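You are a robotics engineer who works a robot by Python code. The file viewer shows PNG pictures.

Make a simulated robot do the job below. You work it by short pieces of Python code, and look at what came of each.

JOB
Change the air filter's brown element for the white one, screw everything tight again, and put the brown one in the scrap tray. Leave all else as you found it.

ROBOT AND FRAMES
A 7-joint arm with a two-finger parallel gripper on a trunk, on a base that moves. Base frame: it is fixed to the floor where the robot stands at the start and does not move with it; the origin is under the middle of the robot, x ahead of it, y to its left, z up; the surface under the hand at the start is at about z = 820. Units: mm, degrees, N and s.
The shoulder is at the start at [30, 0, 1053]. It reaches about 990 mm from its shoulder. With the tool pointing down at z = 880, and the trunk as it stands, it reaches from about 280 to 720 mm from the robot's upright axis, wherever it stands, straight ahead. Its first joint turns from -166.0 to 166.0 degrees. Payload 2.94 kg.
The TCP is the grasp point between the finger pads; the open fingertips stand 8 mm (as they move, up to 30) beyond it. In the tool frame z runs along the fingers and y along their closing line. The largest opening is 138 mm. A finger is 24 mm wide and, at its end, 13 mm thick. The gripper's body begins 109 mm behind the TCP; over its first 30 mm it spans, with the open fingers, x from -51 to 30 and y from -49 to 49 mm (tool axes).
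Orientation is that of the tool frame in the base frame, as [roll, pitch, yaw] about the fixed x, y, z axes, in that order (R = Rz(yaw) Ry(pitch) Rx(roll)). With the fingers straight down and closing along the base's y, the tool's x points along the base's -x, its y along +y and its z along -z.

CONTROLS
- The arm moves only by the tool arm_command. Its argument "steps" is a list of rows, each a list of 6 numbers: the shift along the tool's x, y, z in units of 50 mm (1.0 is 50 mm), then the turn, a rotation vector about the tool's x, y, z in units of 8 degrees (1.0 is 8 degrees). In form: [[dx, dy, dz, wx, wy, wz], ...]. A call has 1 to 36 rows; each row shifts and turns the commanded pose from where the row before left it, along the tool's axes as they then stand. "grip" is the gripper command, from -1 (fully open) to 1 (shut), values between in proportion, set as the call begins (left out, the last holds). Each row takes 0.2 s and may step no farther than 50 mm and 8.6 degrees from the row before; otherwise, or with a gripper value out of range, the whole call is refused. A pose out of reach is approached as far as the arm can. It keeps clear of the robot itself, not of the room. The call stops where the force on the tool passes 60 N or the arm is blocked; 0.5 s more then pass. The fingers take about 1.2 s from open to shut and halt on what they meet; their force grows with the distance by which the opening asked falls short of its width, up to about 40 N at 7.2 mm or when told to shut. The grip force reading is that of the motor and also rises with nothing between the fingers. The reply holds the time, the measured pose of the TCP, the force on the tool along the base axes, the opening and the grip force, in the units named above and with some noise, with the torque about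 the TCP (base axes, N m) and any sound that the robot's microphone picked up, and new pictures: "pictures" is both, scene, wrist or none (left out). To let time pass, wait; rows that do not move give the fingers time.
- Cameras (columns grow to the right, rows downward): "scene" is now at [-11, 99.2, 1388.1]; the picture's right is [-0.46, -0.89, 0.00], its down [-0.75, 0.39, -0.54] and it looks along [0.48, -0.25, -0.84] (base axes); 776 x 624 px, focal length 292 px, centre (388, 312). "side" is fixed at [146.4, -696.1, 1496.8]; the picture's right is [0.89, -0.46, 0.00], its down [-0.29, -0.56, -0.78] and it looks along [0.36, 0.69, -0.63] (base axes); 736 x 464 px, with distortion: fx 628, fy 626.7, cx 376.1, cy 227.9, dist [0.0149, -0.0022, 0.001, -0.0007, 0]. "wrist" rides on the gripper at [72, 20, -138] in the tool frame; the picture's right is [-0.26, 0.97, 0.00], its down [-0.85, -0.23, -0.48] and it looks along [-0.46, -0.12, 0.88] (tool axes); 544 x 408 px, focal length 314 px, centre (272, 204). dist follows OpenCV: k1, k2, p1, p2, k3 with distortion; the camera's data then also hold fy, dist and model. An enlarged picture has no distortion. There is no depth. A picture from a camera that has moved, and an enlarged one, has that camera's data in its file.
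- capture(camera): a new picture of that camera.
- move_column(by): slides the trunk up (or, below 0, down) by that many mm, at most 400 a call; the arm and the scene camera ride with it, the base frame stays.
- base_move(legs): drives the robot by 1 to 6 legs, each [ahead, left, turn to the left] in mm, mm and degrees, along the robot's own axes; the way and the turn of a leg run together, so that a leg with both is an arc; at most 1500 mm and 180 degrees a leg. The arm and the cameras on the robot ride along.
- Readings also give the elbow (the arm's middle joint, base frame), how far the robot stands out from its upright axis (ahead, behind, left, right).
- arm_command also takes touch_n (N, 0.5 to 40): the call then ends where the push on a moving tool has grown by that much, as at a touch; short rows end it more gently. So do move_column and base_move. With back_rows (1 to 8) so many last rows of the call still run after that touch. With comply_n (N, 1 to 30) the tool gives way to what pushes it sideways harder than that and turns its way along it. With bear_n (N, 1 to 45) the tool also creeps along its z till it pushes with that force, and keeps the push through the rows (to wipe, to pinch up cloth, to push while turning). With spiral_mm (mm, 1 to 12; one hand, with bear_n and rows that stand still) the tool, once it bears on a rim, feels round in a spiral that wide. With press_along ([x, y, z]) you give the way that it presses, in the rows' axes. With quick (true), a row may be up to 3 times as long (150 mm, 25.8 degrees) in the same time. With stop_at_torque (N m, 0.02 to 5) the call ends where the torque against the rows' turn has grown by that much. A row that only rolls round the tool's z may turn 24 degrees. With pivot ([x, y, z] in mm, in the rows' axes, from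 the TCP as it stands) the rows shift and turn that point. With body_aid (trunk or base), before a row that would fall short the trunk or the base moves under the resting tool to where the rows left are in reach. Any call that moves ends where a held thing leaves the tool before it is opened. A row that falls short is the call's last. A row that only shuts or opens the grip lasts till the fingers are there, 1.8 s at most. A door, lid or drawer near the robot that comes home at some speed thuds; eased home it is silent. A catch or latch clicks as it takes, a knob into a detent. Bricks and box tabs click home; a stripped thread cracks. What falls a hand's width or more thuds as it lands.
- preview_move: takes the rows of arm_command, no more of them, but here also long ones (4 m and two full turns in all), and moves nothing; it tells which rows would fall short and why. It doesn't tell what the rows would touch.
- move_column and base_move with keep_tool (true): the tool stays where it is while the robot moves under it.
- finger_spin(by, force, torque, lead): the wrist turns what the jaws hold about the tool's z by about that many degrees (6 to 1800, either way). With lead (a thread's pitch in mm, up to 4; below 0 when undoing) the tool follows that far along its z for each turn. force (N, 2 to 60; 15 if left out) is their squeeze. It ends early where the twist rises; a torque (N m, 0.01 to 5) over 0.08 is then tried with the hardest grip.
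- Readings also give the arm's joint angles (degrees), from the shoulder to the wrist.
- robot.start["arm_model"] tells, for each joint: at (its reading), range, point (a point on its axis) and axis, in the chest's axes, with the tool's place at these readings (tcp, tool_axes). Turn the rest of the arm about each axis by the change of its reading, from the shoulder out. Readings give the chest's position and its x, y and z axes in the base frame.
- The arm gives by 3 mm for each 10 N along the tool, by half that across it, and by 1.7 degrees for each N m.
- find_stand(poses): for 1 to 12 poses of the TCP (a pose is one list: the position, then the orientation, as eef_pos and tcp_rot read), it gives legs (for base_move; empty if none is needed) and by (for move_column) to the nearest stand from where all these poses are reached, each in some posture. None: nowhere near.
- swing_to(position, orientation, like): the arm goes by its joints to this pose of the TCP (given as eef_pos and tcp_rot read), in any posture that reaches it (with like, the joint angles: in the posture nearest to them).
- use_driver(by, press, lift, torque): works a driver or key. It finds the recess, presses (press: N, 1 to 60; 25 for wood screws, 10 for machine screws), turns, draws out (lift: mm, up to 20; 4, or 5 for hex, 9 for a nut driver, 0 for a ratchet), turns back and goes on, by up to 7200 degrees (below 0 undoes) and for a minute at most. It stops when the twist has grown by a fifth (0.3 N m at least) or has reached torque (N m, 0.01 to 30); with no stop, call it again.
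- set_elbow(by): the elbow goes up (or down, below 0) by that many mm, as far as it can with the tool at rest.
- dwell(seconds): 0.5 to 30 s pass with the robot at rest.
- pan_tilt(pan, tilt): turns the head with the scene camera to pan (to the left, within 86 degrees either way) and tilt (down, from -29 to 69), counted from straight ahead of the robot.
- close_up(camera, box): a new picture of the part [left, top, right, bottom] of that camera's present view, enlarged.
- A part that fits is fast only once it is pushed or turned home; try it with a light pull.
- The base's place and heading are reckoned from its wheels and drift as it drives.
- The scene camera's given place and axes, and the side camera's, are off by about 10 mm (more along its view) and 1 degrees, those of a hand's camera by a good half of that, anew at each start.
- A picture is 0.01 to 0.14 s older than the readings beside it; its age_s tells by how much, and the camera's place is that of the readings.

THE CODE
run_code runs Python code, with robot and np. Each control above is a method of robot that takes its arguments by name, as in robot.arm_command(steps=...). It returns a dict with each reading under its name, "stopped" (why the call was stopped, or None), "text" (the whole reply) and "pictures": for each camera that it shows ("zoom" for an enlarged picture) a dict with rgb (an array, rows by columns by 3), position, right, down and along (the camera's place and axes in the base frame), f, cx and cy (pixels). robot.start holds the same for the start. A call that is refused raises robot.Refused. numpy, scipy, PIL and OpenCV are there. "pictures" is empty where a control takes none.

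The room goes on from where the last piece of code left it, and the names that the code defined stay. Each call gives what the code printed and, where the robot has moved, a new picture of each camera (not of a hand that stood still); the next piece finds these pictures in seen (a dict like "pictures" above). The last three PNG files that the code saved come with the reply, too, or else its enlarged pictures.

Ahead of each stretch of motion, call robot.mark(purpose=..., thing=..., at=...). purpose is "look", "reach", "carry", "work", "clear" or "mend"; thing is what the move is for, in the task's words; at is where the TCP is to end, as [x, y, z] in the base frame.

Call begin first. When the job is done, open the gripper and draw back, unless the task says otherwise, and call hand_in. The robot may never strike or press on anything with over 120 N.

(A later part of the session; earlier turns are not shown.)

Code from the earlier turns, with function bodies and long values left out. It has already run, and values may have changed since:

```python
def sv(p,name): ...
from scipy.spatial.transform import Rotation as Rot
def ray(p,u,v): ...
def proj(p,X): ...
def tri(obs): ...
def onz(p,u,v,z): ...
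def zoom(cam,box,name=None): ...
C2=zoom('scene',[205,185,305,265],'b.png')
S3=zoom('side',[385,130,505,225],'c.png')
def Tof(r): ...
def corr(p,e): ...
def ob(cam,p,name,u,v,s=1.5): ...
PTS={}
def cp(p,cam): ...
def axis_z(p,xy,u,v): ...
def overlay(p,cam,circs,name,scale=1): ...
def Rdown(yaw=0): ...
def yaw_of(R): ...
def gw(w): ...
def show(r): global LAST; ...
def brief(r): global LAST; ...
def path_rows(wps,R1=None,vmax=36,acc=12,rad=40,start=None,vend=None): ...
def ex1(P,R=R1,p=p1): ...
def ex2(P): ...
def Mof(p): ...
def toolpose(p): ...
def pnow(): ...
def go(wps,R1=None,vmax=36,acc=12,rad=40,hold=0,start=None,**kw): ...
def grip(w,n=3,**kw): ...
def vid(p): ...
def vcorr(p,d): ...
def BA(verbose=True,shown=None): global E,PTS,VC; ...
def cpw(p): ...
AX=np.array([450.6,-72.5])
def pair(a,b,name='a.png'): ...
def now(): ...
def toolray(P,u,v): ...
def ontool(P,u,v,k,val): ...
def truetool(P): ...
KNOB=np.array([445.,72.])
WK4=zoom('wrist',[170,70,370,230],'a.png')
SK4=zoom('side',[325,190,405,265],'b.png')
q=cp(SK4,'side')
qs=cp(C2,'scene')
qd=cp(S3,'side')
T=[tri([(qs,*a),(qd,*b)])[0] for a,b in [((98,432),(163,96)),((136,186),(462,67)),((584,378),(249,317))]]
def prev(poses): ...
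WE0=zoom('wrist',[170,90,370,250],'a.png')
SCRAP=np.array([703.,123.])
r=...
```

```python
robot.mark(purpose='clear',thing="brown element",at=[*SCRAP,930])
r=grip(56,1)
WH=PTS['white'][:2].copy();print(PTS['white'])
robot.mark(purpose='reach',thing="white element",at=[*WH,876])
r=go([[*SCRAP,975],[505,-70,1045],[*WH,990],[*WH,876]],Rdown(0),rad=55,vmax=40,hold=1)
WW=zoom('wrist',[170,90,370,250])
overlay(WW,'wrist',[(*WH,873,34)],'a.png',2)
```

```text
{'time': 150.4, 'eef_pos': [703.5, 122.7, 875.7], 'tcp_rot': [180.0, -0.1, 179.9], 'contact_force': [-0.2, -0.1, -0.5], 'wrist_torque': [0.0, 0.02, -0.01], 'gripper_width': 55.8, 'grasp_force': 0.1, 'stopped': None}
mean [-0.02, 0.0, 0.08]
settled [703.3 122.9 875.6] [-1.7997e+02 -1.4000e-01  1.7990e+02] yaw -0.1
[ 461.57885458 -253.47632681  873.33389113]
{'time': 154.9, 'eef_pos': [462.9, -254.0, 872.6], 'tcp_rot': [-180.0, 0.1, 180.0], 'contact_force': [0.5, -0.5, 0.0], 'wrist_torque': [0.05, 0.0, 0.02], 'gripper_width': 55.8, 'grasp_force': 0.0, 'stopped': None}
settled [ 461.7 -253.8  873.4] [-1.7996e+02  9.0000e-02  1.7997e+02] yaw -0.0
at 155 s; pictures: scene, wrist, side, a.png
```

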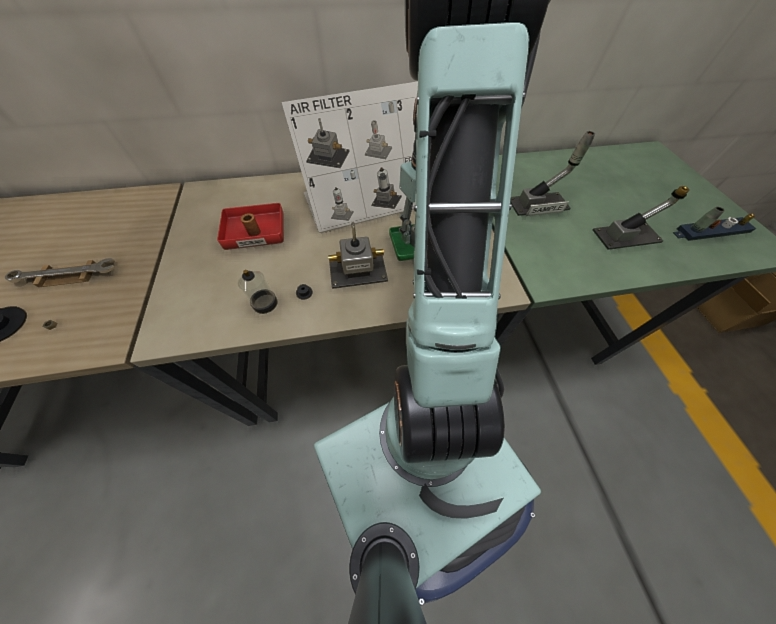

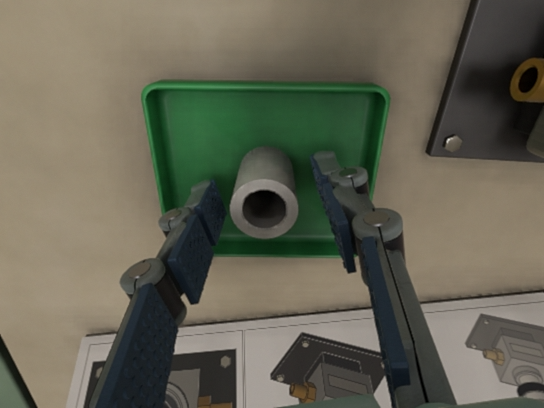

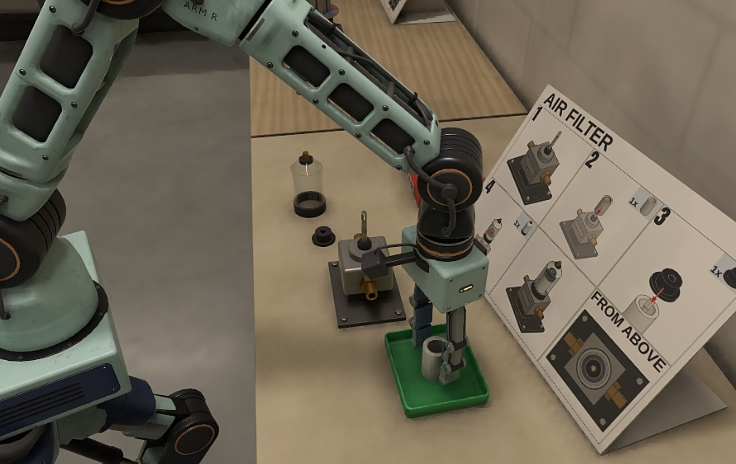

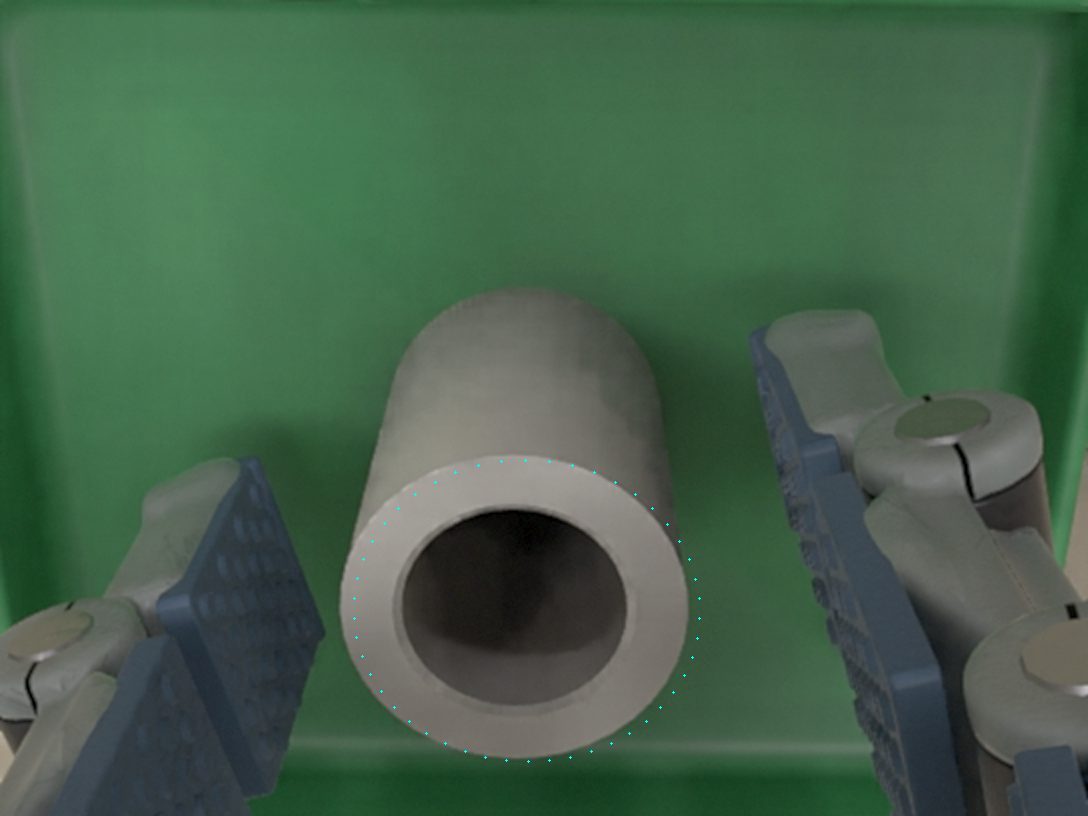

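```python
r=grip(30,1)
if 31<r['gripper_width']<36:
    robot.mark(purpose='carry',thing="white element",at=[*AX,962])
    r=go([[*WH,1080],[*AX,1080],[*AX,986]],Rdown(0),rad=45,acc=9,hold=1)
WW2=zoom('wrist',[170,60,370,250],'a.png')
SW2=zoom('side',[325,190,405,265]);overlay(SW2,'side',[(*AX,935,34),(*AX,912,20.5)],'b.png',1.5)
CW2=zoom('scene',[310,185,400,285]);overlay(CW2,'scene',[(*AX,935,34),(*AX,912,20.5)],'c.png',1.5)
for n in ['B1','B2','B3','B4']: print(n,proj(cp(WW2,'wrist'),PTS[n]).round(1))
```

```text
{'time': 156.0, 'eef_pos': [463.1, -255.0, 874.2], 'tcp_rot': [-180.0, 0.1, 180.0], 'contact_force': [0.2, -0.5, 0.6], 'wrist_torque': [0.03, -0.01, 0.01], 'gripper_width': 32.9, 'grasp_force': 11.3, 'stopped': None}
mean [-0.1, -0.03, -0.1]
settled [ 462.1 -254.9  874.1] [-1.7998e+02  8.0000e-02  1.7999e+02] yaw -0.0
{'time': 159.7, 'eef_pos': [452.5, -71.3, 985.5], 'tcp_rot': [-180.0, 0.1, 180.0], 'contact_force': [0.4, 0.1, -0.6], 'wrist_torque': [0.0, 0.01, 0.0], 'gripper_width': 32.9, 'grasp_force': 11.8, 'stopped': None}
settled [451.8 -71.1 986.4] [-1.7996e+02  9.0000e-02  1.7999e+02] yaw -0.0
B1 [417.4  58.1]
B2 [123.2  39.5]
B3 [132.1 224.8]
B4 [390.2 239.7]
at 160 s; pictures: scene, wrist, side, a.png, b.png, c.png
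```

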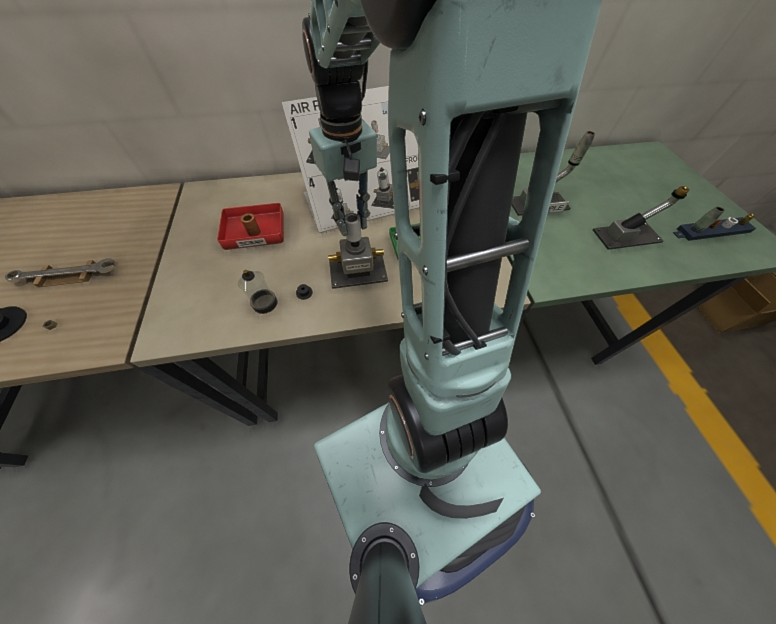

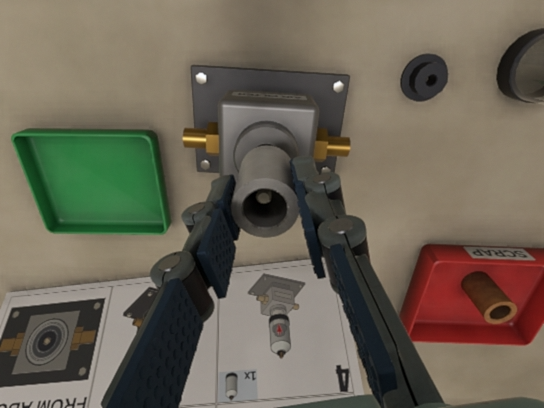

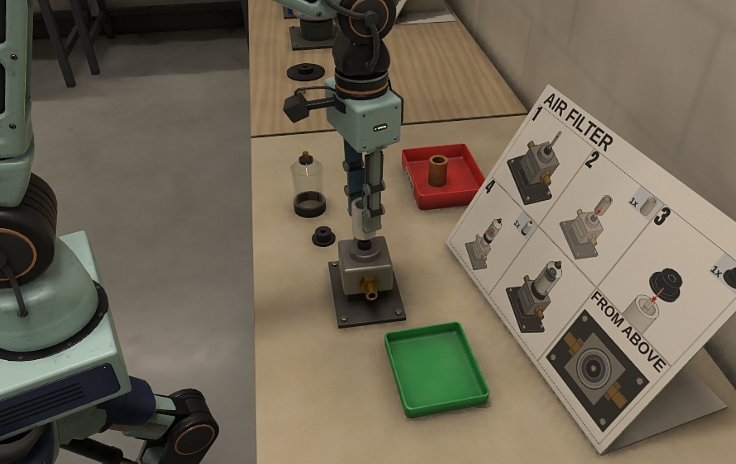

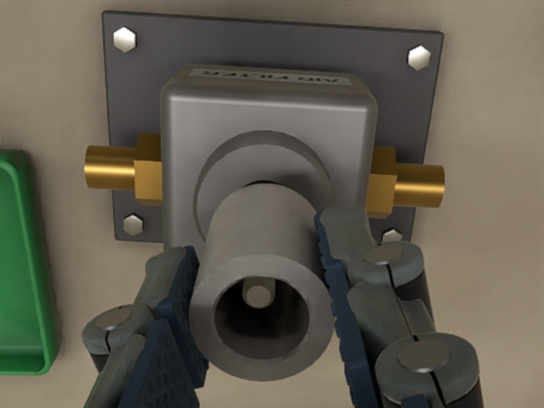

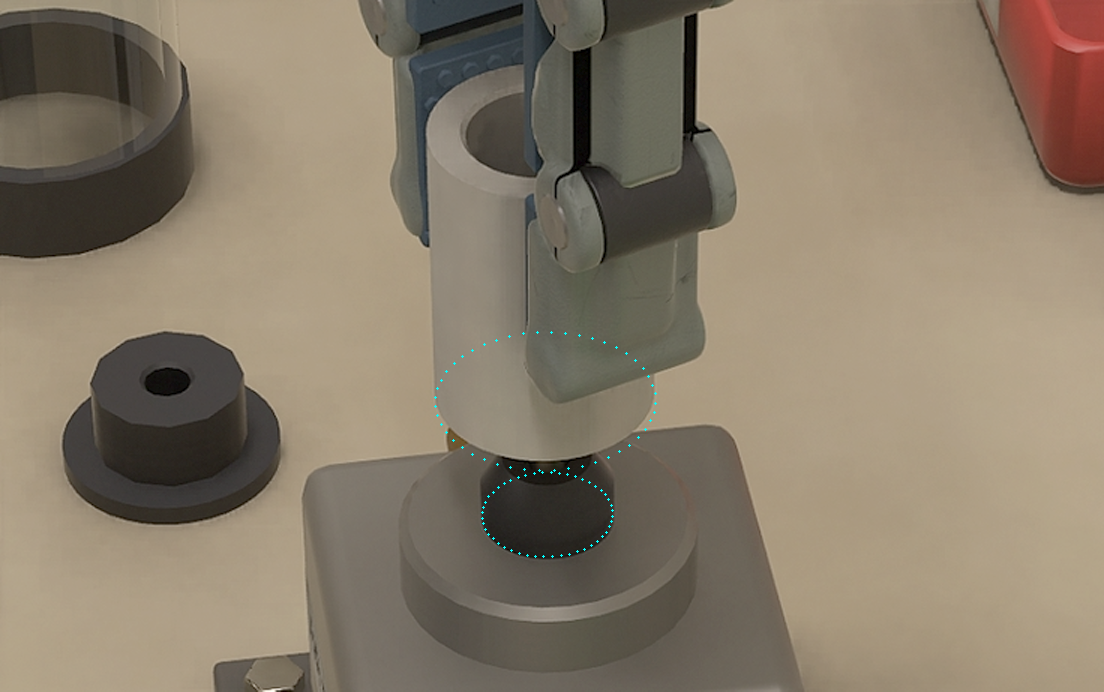

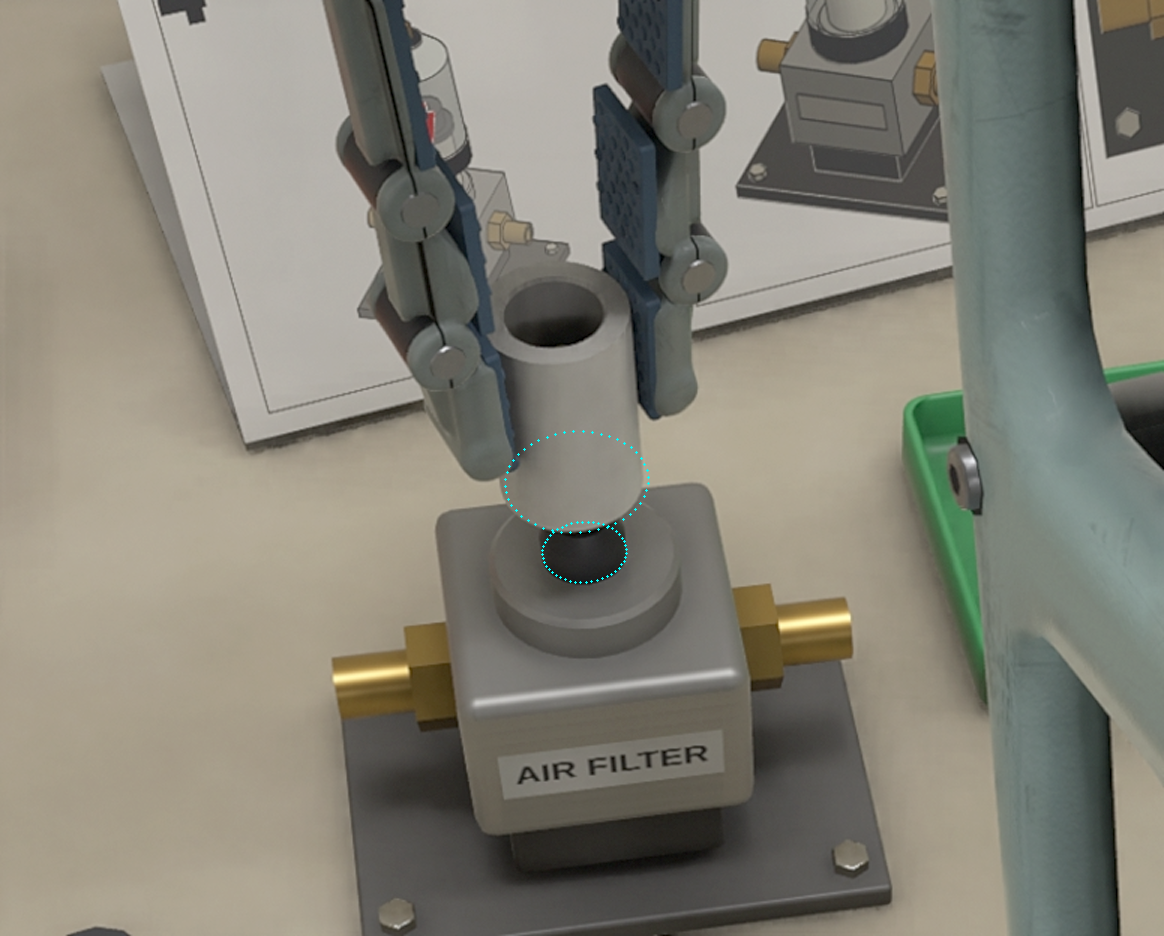

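```python
R,p=now()
robot.mark(purpose='carry',thing="white element",at=[*AX,962])
r=go([[p[0]-0.4,p[1]-0.6,980],[p[0]-0.4,p[1]-0.6,955]],R,vmax=3,acc=4,rad=2,touch_n=5)
SW3=zoom('side',[325,190,405,265]);overlay(SW3,'side',[(*AX,961.5,34),(*AX,911.5,34)],'b.png',1.5)
CW3=zoom('scene',[310,185,400,285],'c.png')
```

```text
{'time': 162.3, 'eef_pos': [450.7, -72.1, 961.9], 'tcp_rot': [-179.7, 0.3, 180.0], 'contact_force': [0.9, -1.1, 0.4], 'wrist_torque': [-0.08, -0.08, 0.0], 'gripper_width': 32.9, 'grasp_force': 11.4, 'stopped': "stopped in row 10: the force on the tool changed by as much as was asked; the commanded pose now lies on the row's line, as far along as the tool got"}
settled [450.5 -71.6 962. ] [-179.7     0.36 -180.  ] yaw -0.0
at 162 s; pictures: scene, wrist, side, b.png, c.png
```

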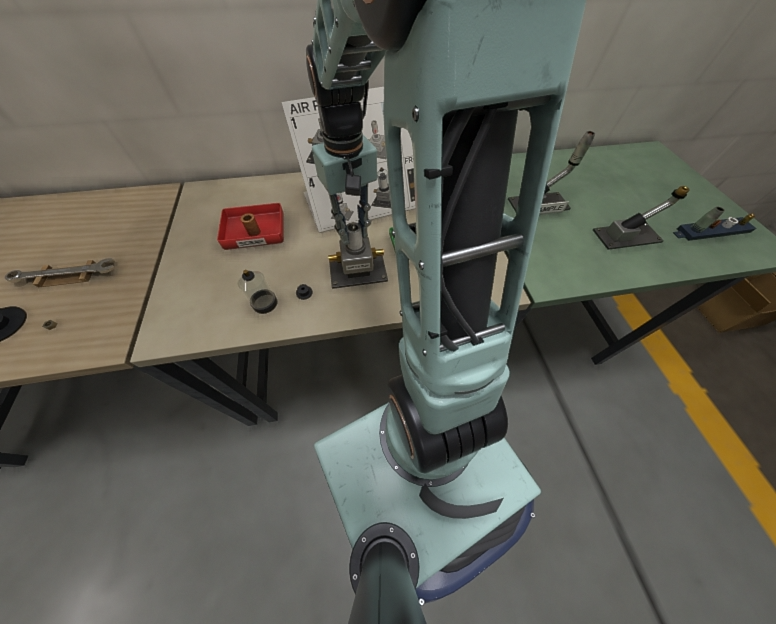

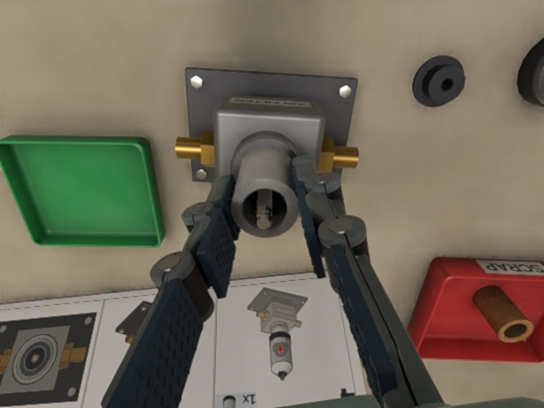

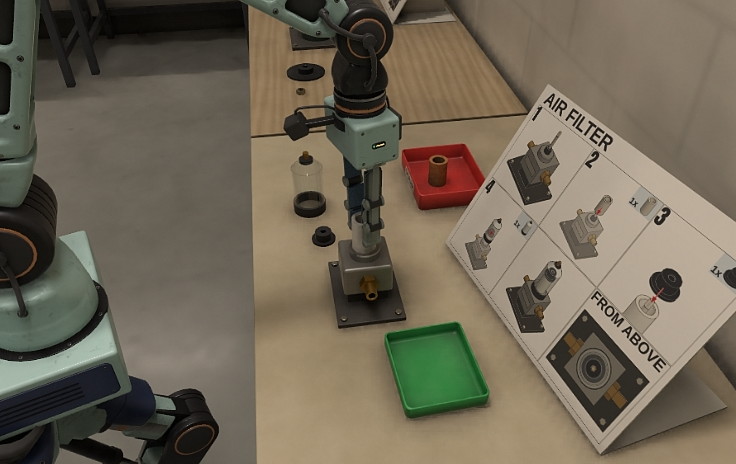

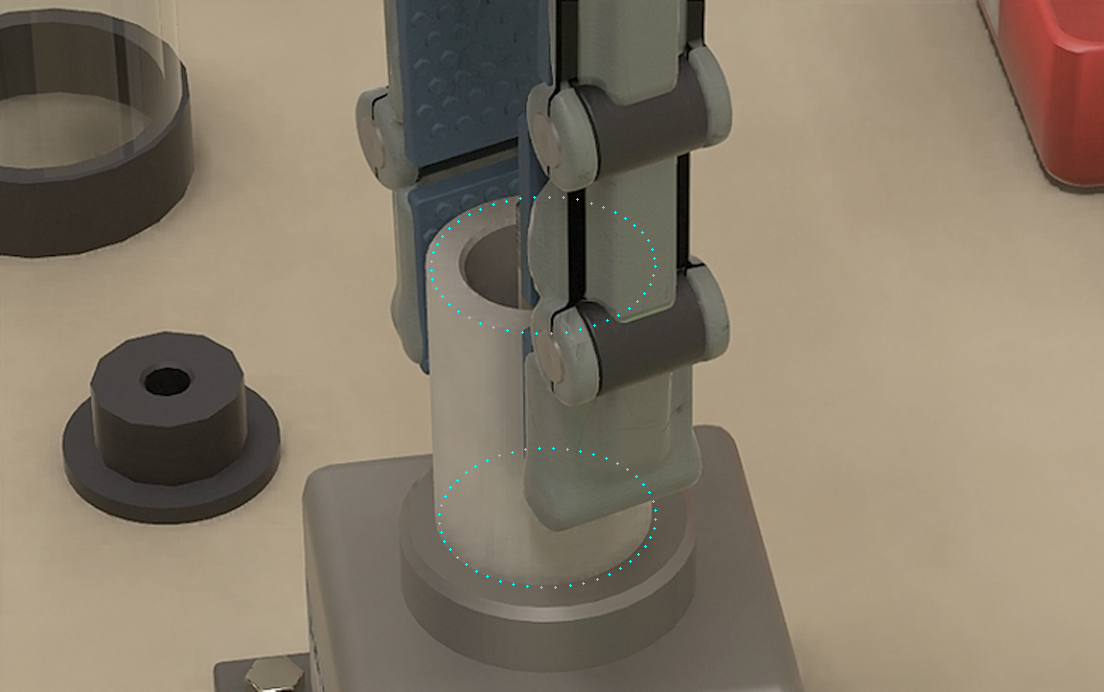

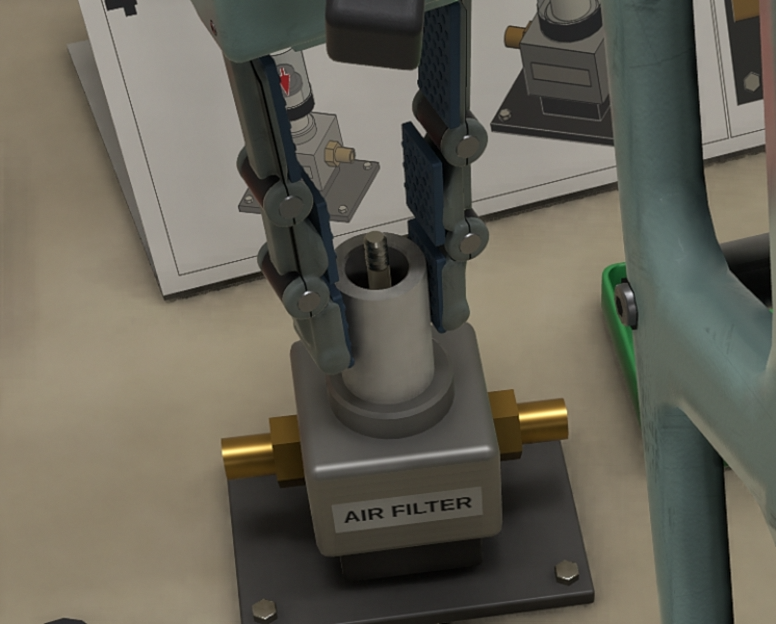

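```python
WN=zoom('wrist',[395,45,485,115]);SN=zoom('side',[290,205,360,270])
overlay(WN,'wrist',[(445.3,72.6,838.5,29)],'a.png',2)
overlay(SN,'side',[(445.3,72.6,838.5,29)],'b.png',2)
```

```text
at 162 s; pictures: a.png, b.png
```

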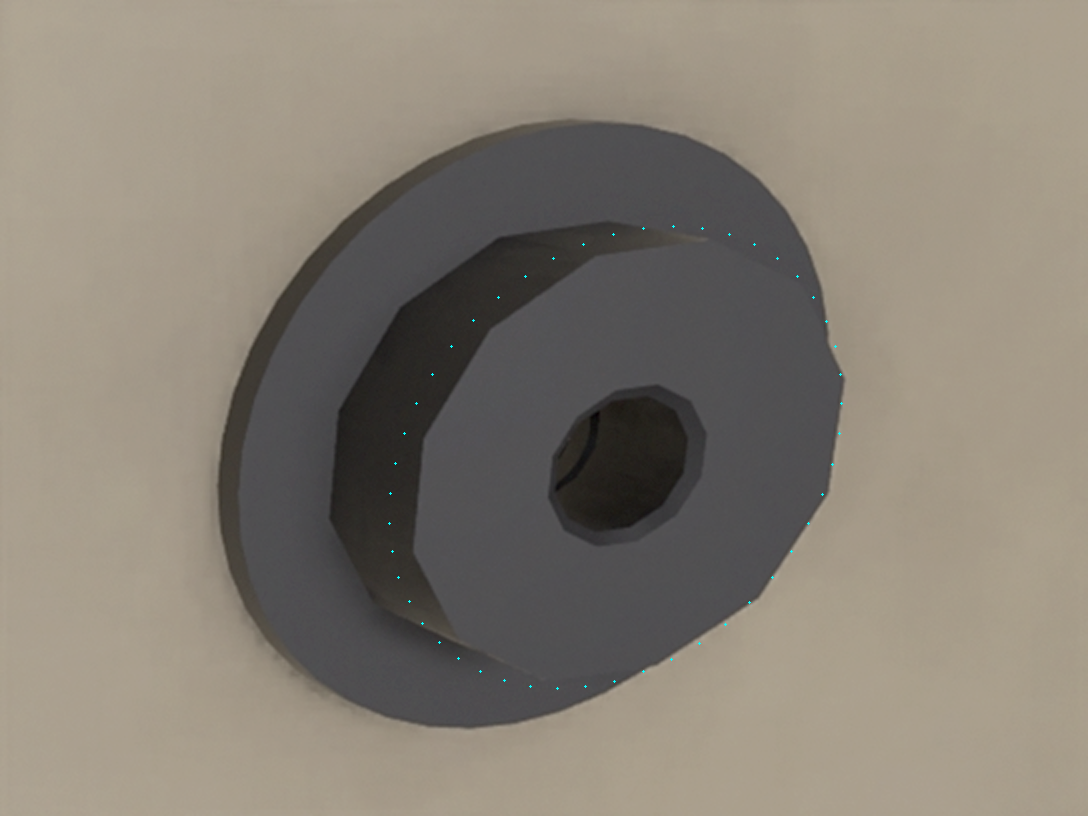

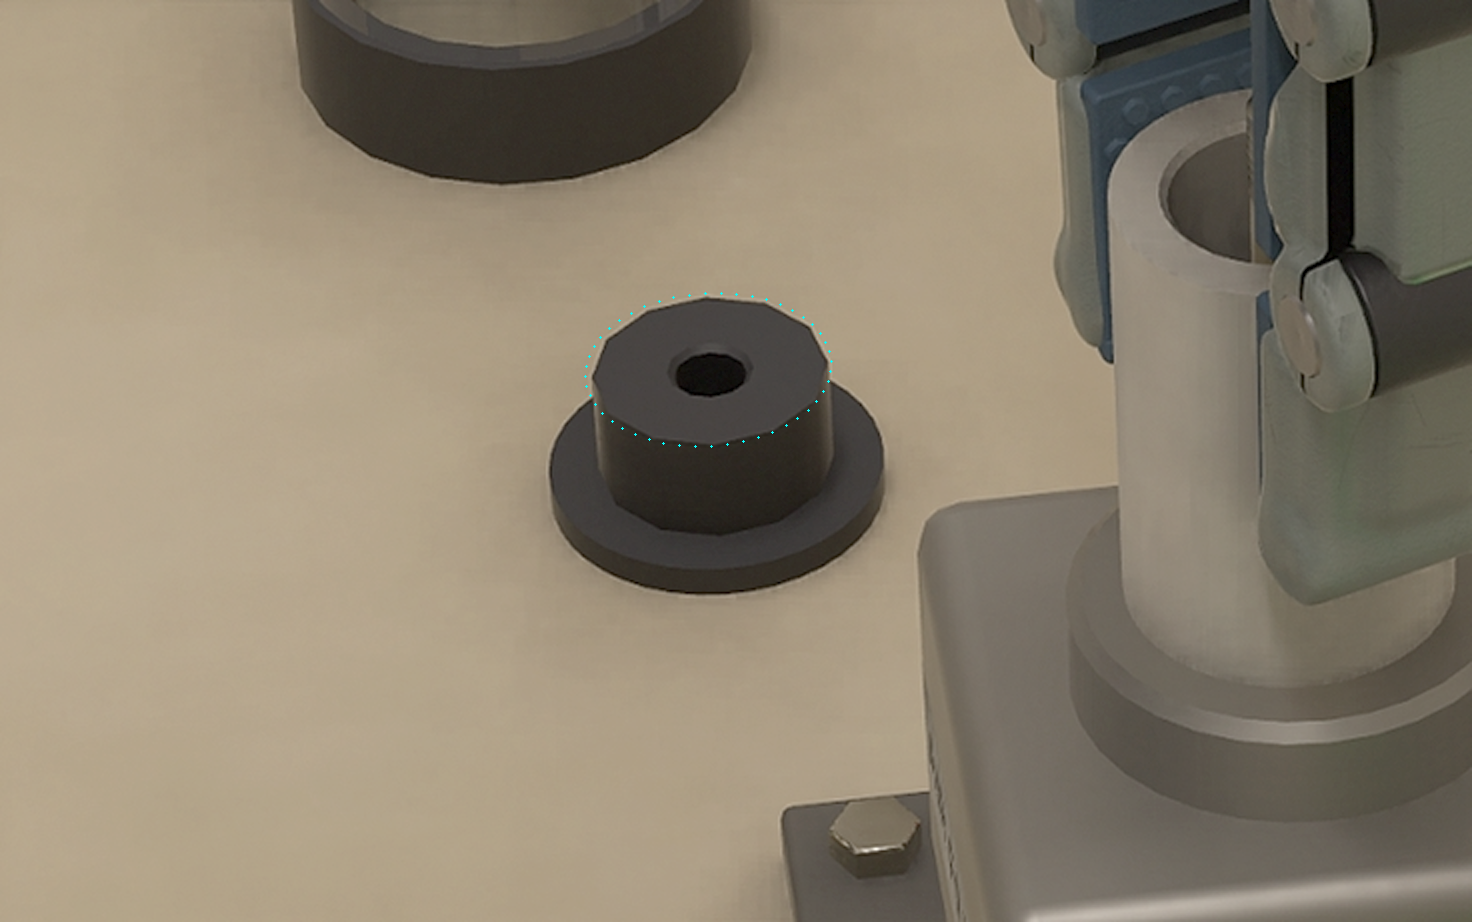

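```python
q=cp(SN,'side')
V=np.array([onz(q,u/2,v/2,838.5)[:2] for u,v in [(707,297),(766,302),(811,327),(829,363),(817,402),(774,432),(715,444),(655,438),(610,414),(593,377),(606,339),(648,311)]])
c=V.mean(0);ang=np.degrees(np.arctan2(*(V-c).T[::-1]))
a0=np.degrees(np.angle(np.exp(1j*np.radians(ang*12)).mean()))/12
print(c,np.linalg.norm(V-c,axis=1).round(1),a0)
ky=a0+15+30*round((50-a0-15)/30);print('yaw',ky)
KNOB=np.array([445.6,73.0])
robot.mark(purpose='clear',thing="white element",at=[*AX,1020])
r=grip(52,1)
robot.mark(purpose='reach',thing="knob nut",at=[*KNOB,855])
r=go([[*AX,1045],[*KNOB,1045],[*KNOB,856.5]],Rdown(ky),rad=42,acc=10,hold=1)
WN2=zoom('wrist',[170,70,370,230],'a.png')
SN2=zoom('side',[290,190,400,280],'b.png')
```

```text
[445.5         72.16666667] [14.1 14.2 14.  13.9 14.3 14.2 13.9 13.9 14.  14.  14.1 14. ] 7.877035704045933
yaw 52.87703570404594
{'time': 162.8, 'eef_pos': [450.3, -70.7, 961.8], 'tcp_rot': [-179.8, 0.0, 180.0], 'contact_force': [0.9, -0.5, -0.4], 'wrist_torque': [0.0, 0.01, -0.02], 'gripper_width': 52.6, 'grasp_force': 0.1, 'stopped': None}
mean [0.75, -0.67, 0.08]
settled [449.8 -70.5 961.9] [-1.7983e+02 -1.0000e-02 -1.8000e+02] yaw 0.0
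{'time': 166.2, 'eef_pos': [444.9, 74.1, 857.4], 'tcp_rot': [179.9, 0.0, -126.9], 'contact_force': [0.2, -0.4, -0.2], 'wrist_torque': [-0.03, 0.02, -0.01], 'gripper_width': 52.6, 'grasp_force': 0.0, 'stopped': None}
settled [444.5  74.3 857.8] [ 1.7993e+02 -8.0000e-02 -1.2687e+02] yaw 53.1
at 166 s; pictures: scene, wrist, side, a.png, b.png
```

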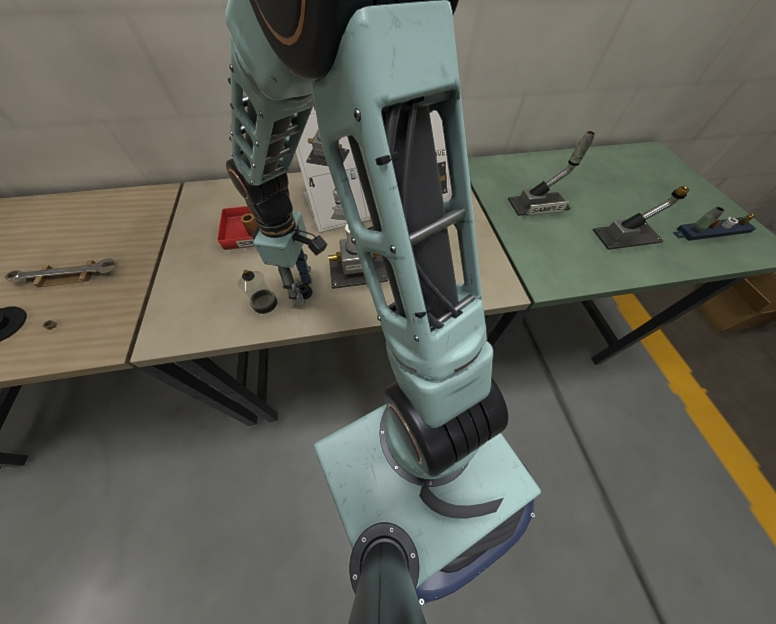

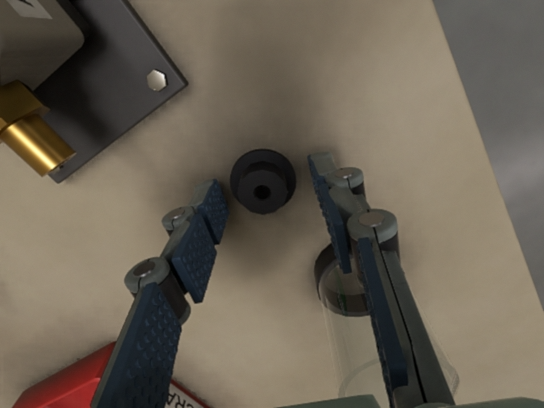

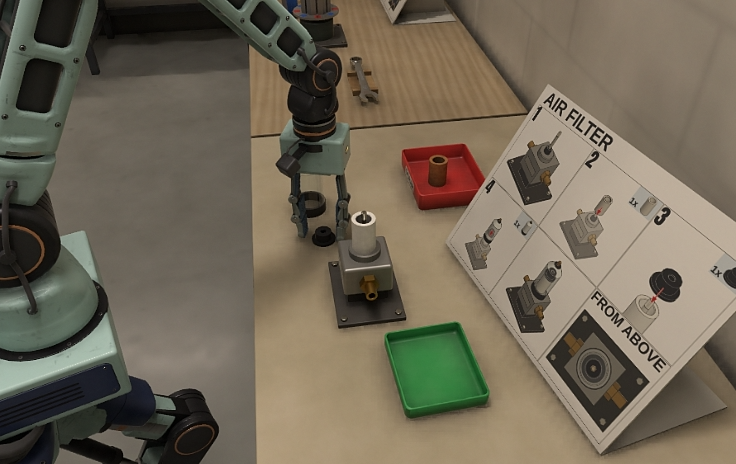

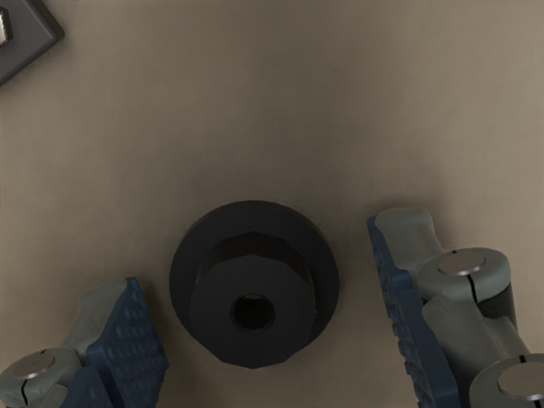

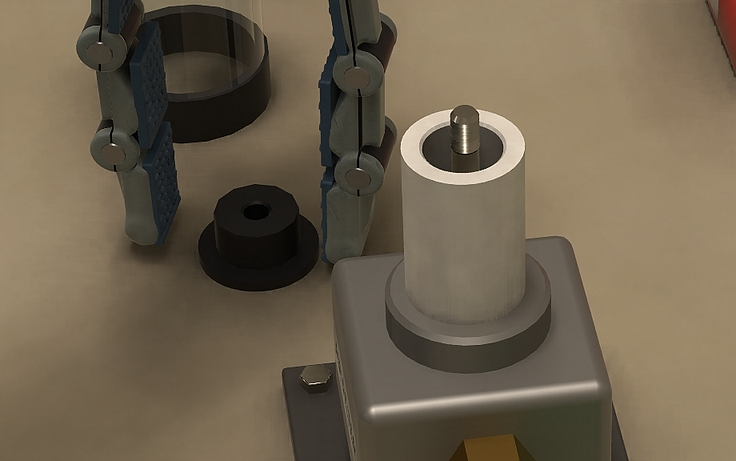

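```python
k=ontool(WN2,252.5,311,2,19.5);print(k)
robot.mark(purpose='reach',thing="knob nut",at=[*KNOB,855.5])
r=brief(robot.arm_command(steps=[[float(k[0])/50,float(k[1])/50,2/50,0,0,0],[0]*6,[0]*6,[0]*6],grip=gw(21)))
WN3=zoom('wrist',[215,135,315,225],'a.png')
if 25<r['gripper_width']<30 and r['grasp_force']>10:
    robot.mark(purpose='carry',thing="knob nut",at=[*AX,1017])
    r=go([[*KNOB,1060],[*AX,1060],[*AX,1018]],Rdown(ky),rad=40,acc=9,hold=2)
WN4=zoom('wrist',[170,40,370,230],'b.png')
SN4=zoom('side',[325,180,405,255],'c.png')
for n in ['B1','B2','B3','B4']: print(n,proj(cp(WN4,'wrist'),PTS[n]).round(1))
```

```text
[ 1.29 -1.85 19.5 ]
{'time': 167.3, 'eef_pos': [445.6, 71.5, 855.2], 'tcp_rot': [179.9, 0.0, -126.9], 'contact_force': [-0.6, -0.6, -0.6], 'wrist_torque': [-0.02, 0.01, 0.04], 'gripper_width': 27.1, 'grasp_force': 28.1, 'stopped': None}
{'time': 170.6, 'eef_pos': [451.3, -75.4, 1017.0], 'tcp_rot': [180.0, 0.1, -126.9], 'contact_force': [-0.5, -0.2, 0.4], 'wrist_torque': [0.0, 0.0, 0.03], 'gripper_width': 27.1, 'grasp_force': 27.4, 'stopped': None}
mean [0.22, 0.05, -0.18]
settled [ 451.4  -75.2 1017.4] [-1.8000e+02  8.0000e-02 -1.2687e+02] yaw 53.1
B1 [409.7 231.6]
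B2 [276.2   4.3]
B3 [130.3 113.3]
B4 [274.7 312.5]
at 171 s; pictures: scene, wrist, side, a.png, b.png, c.png
```

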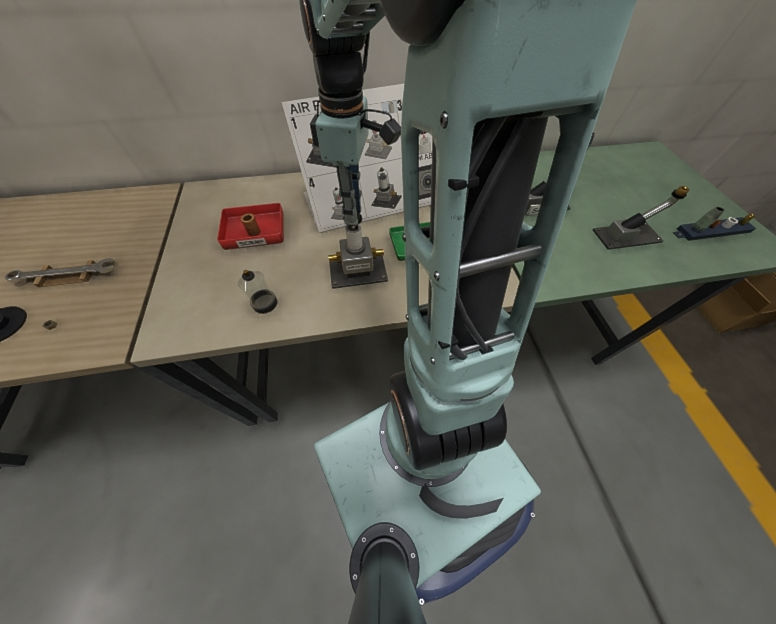

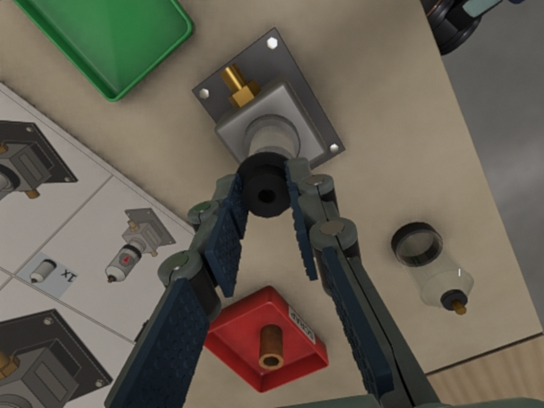

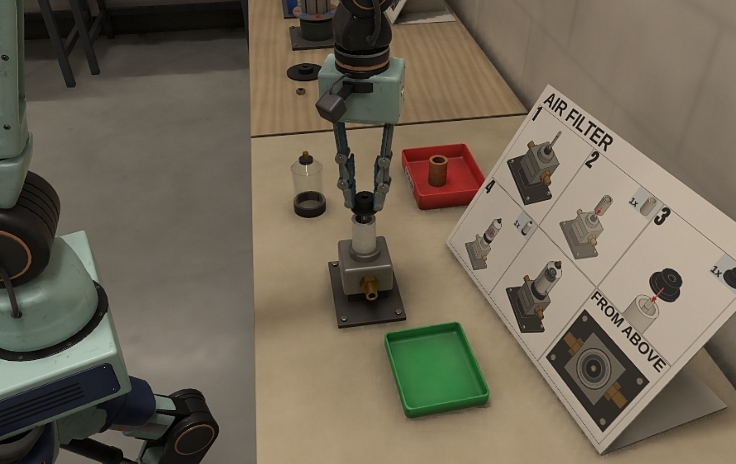

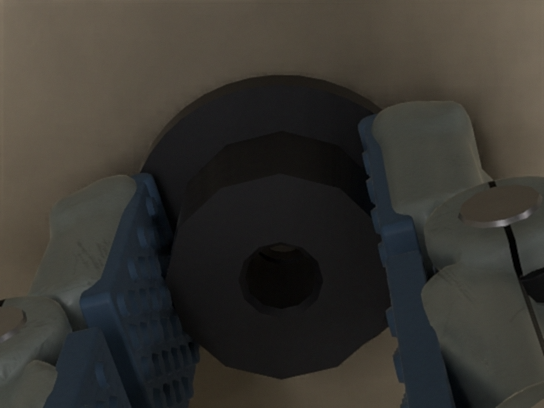

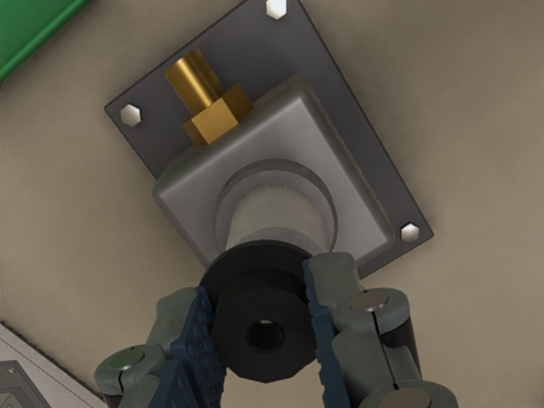

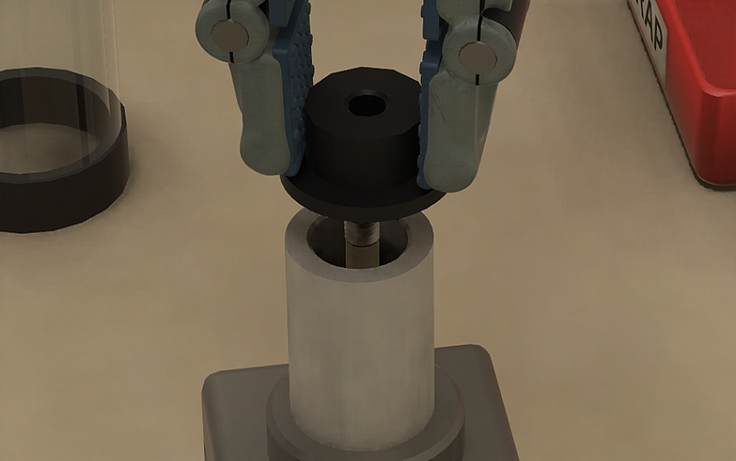

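```python
for n,uv in [('B1',(410,233.5)),('B2',(276.5,7.5)),('B3',(131,115.5)),('hk',(266,334.5))]: ob('wrist',WN4,n,*uv)
ob('side',SN4,'hk',366.5,102.5)
BA(shown=['hk','knob','tip'])
R,p=truetool(WN4);print(p.round(1),(R.T@(PTS['hk']-p)).round(2))
CN4=zoom('scene',[320,180,390,255]);overlay(CN4,'scene',[(*PTS['hk'][:2],PTS['hk'][2]-18,40),(*AX,961.5,34)],'a.png',1.5)
```

```text
scene [-1.81 -4.44 -9.56 -0.59  1.34  0.43]
side [-2.88  1.16  0.4   0.4   0.03  0.17]
wrist [ 2.96 -2.55  1.48  0.29 -0.05 -0.25]
(np.float64(166.0), np.float64(-251.4), np.float64(1293.0)) [ 0.09 -0.2   0.06 -0.06 -0.04 -0.04]
(np.float64(376.3), np.float64(-51.7), np.float64(1113.4)) [ 0.88 -0.84 -0.05  0.02 -0.01  0.03]
(np.float64(380.6), np.float64(-51.1), np.float64(1203.3)) [-0.15  0.98 -0.13 -0.09 -0.1   0.04]
(np.float64(389.3), np.float64(-30.3), np.float64(1161.9)) [-0.    0.06  0.08  0.03  0.08  0.02]
(np.float64(389.4), np.float64(-28.2), np.float64(1134.9)) [ 0.17  0.15  0.06  0.06  0.01 -0.01]
(np.float64(392.1), np.float64(-121.0), np.float64(1156.3)) [-0.27 -0.32 -0.   -0.06  0.07 -0.01]
hk [ 451.3  -74.4 1000.3] [0.8 1.  1.4]
knob [450.6 -72.4 979.3] [0.5 0.5 1. ]
tip [ 450.6  -72.4 1018. ] [0.5 0.5 0.9]
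rms 0.25319508888356057
[ 451.2  -75.3 1017.9] [-0.73  0.39 17.6 ]
at 171 s; pictures: a.png
```

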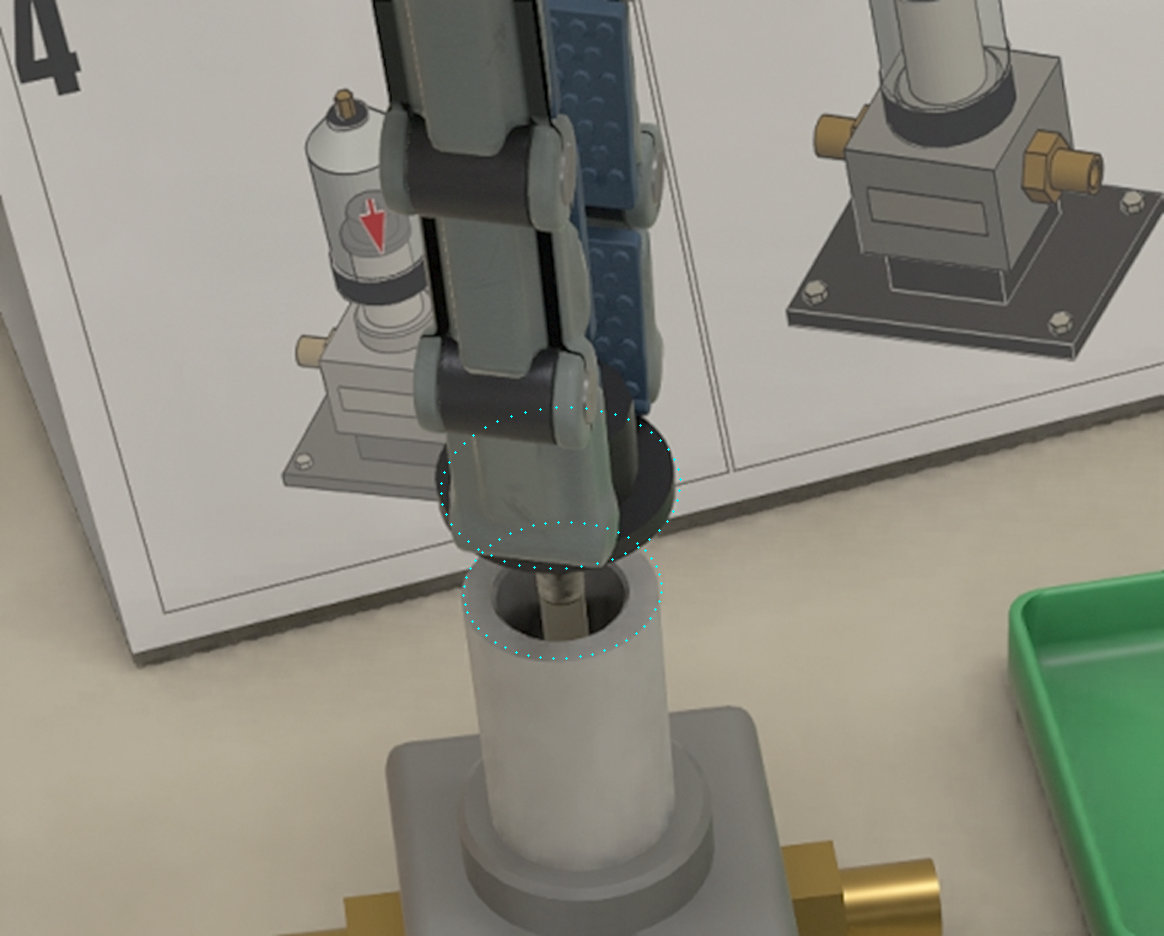

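```python
def rel(d,n=1,hold=0,**kw):
    R,p=now();d=R.T@np.array(d,float)/50/n
    r=brief(robot.arm_command(steps=[[*map(float,d),0,0,0]]*n+[[0]*6]*hold,**kw))
    if 'mean force' in r: print('mean',r['mean force'])
    pnow();return r
robot.mark(purpose='carry',thing="knob nut",at=[*AX,1005])
r=rel([-0.7,1.4,-6],2)
WN5=zoom('wrist',[170,35,370,230],'b.png')
SN5=zoom('side',[325,180,405,255],'c.png')
for n in ['B1','B2','B3','B4']: print(n,proj(cp(WN5,'wrist'),PTS[n]).round(1))
CN5=zoom('scene',[320,180,390,255]);overlay(CN5,'scene',[(*AX,976.3,40),(*AX,961.5,34)],'a.png',1.5)
```

```text
{'time': 171.4, 'eef_pos': [449.6, -74.8, 1010.3], 'tcp_rot': [180.0, 0.1, -126.9], 'contact_force': [-0.9, 1.0, 0.3], 'wrist_torque': [-0.02, 0.01, -0.01], 'gripper_width': 27.1, 'grasp_force': 27.2, 'stopped': None}
settled [ 449.6  -73.7 1010.7] [ 1.7997e+02  1.0000e-01 -1.2692e+02] yaw 53.1
B1 [402.3 240.5]
B2 [268.4  15.5]
B3 [124.2 123.9]
B4 [269.  320.7]
at 171 s; pictures: scene, wrist, side, b.png, c.png, a.png
```

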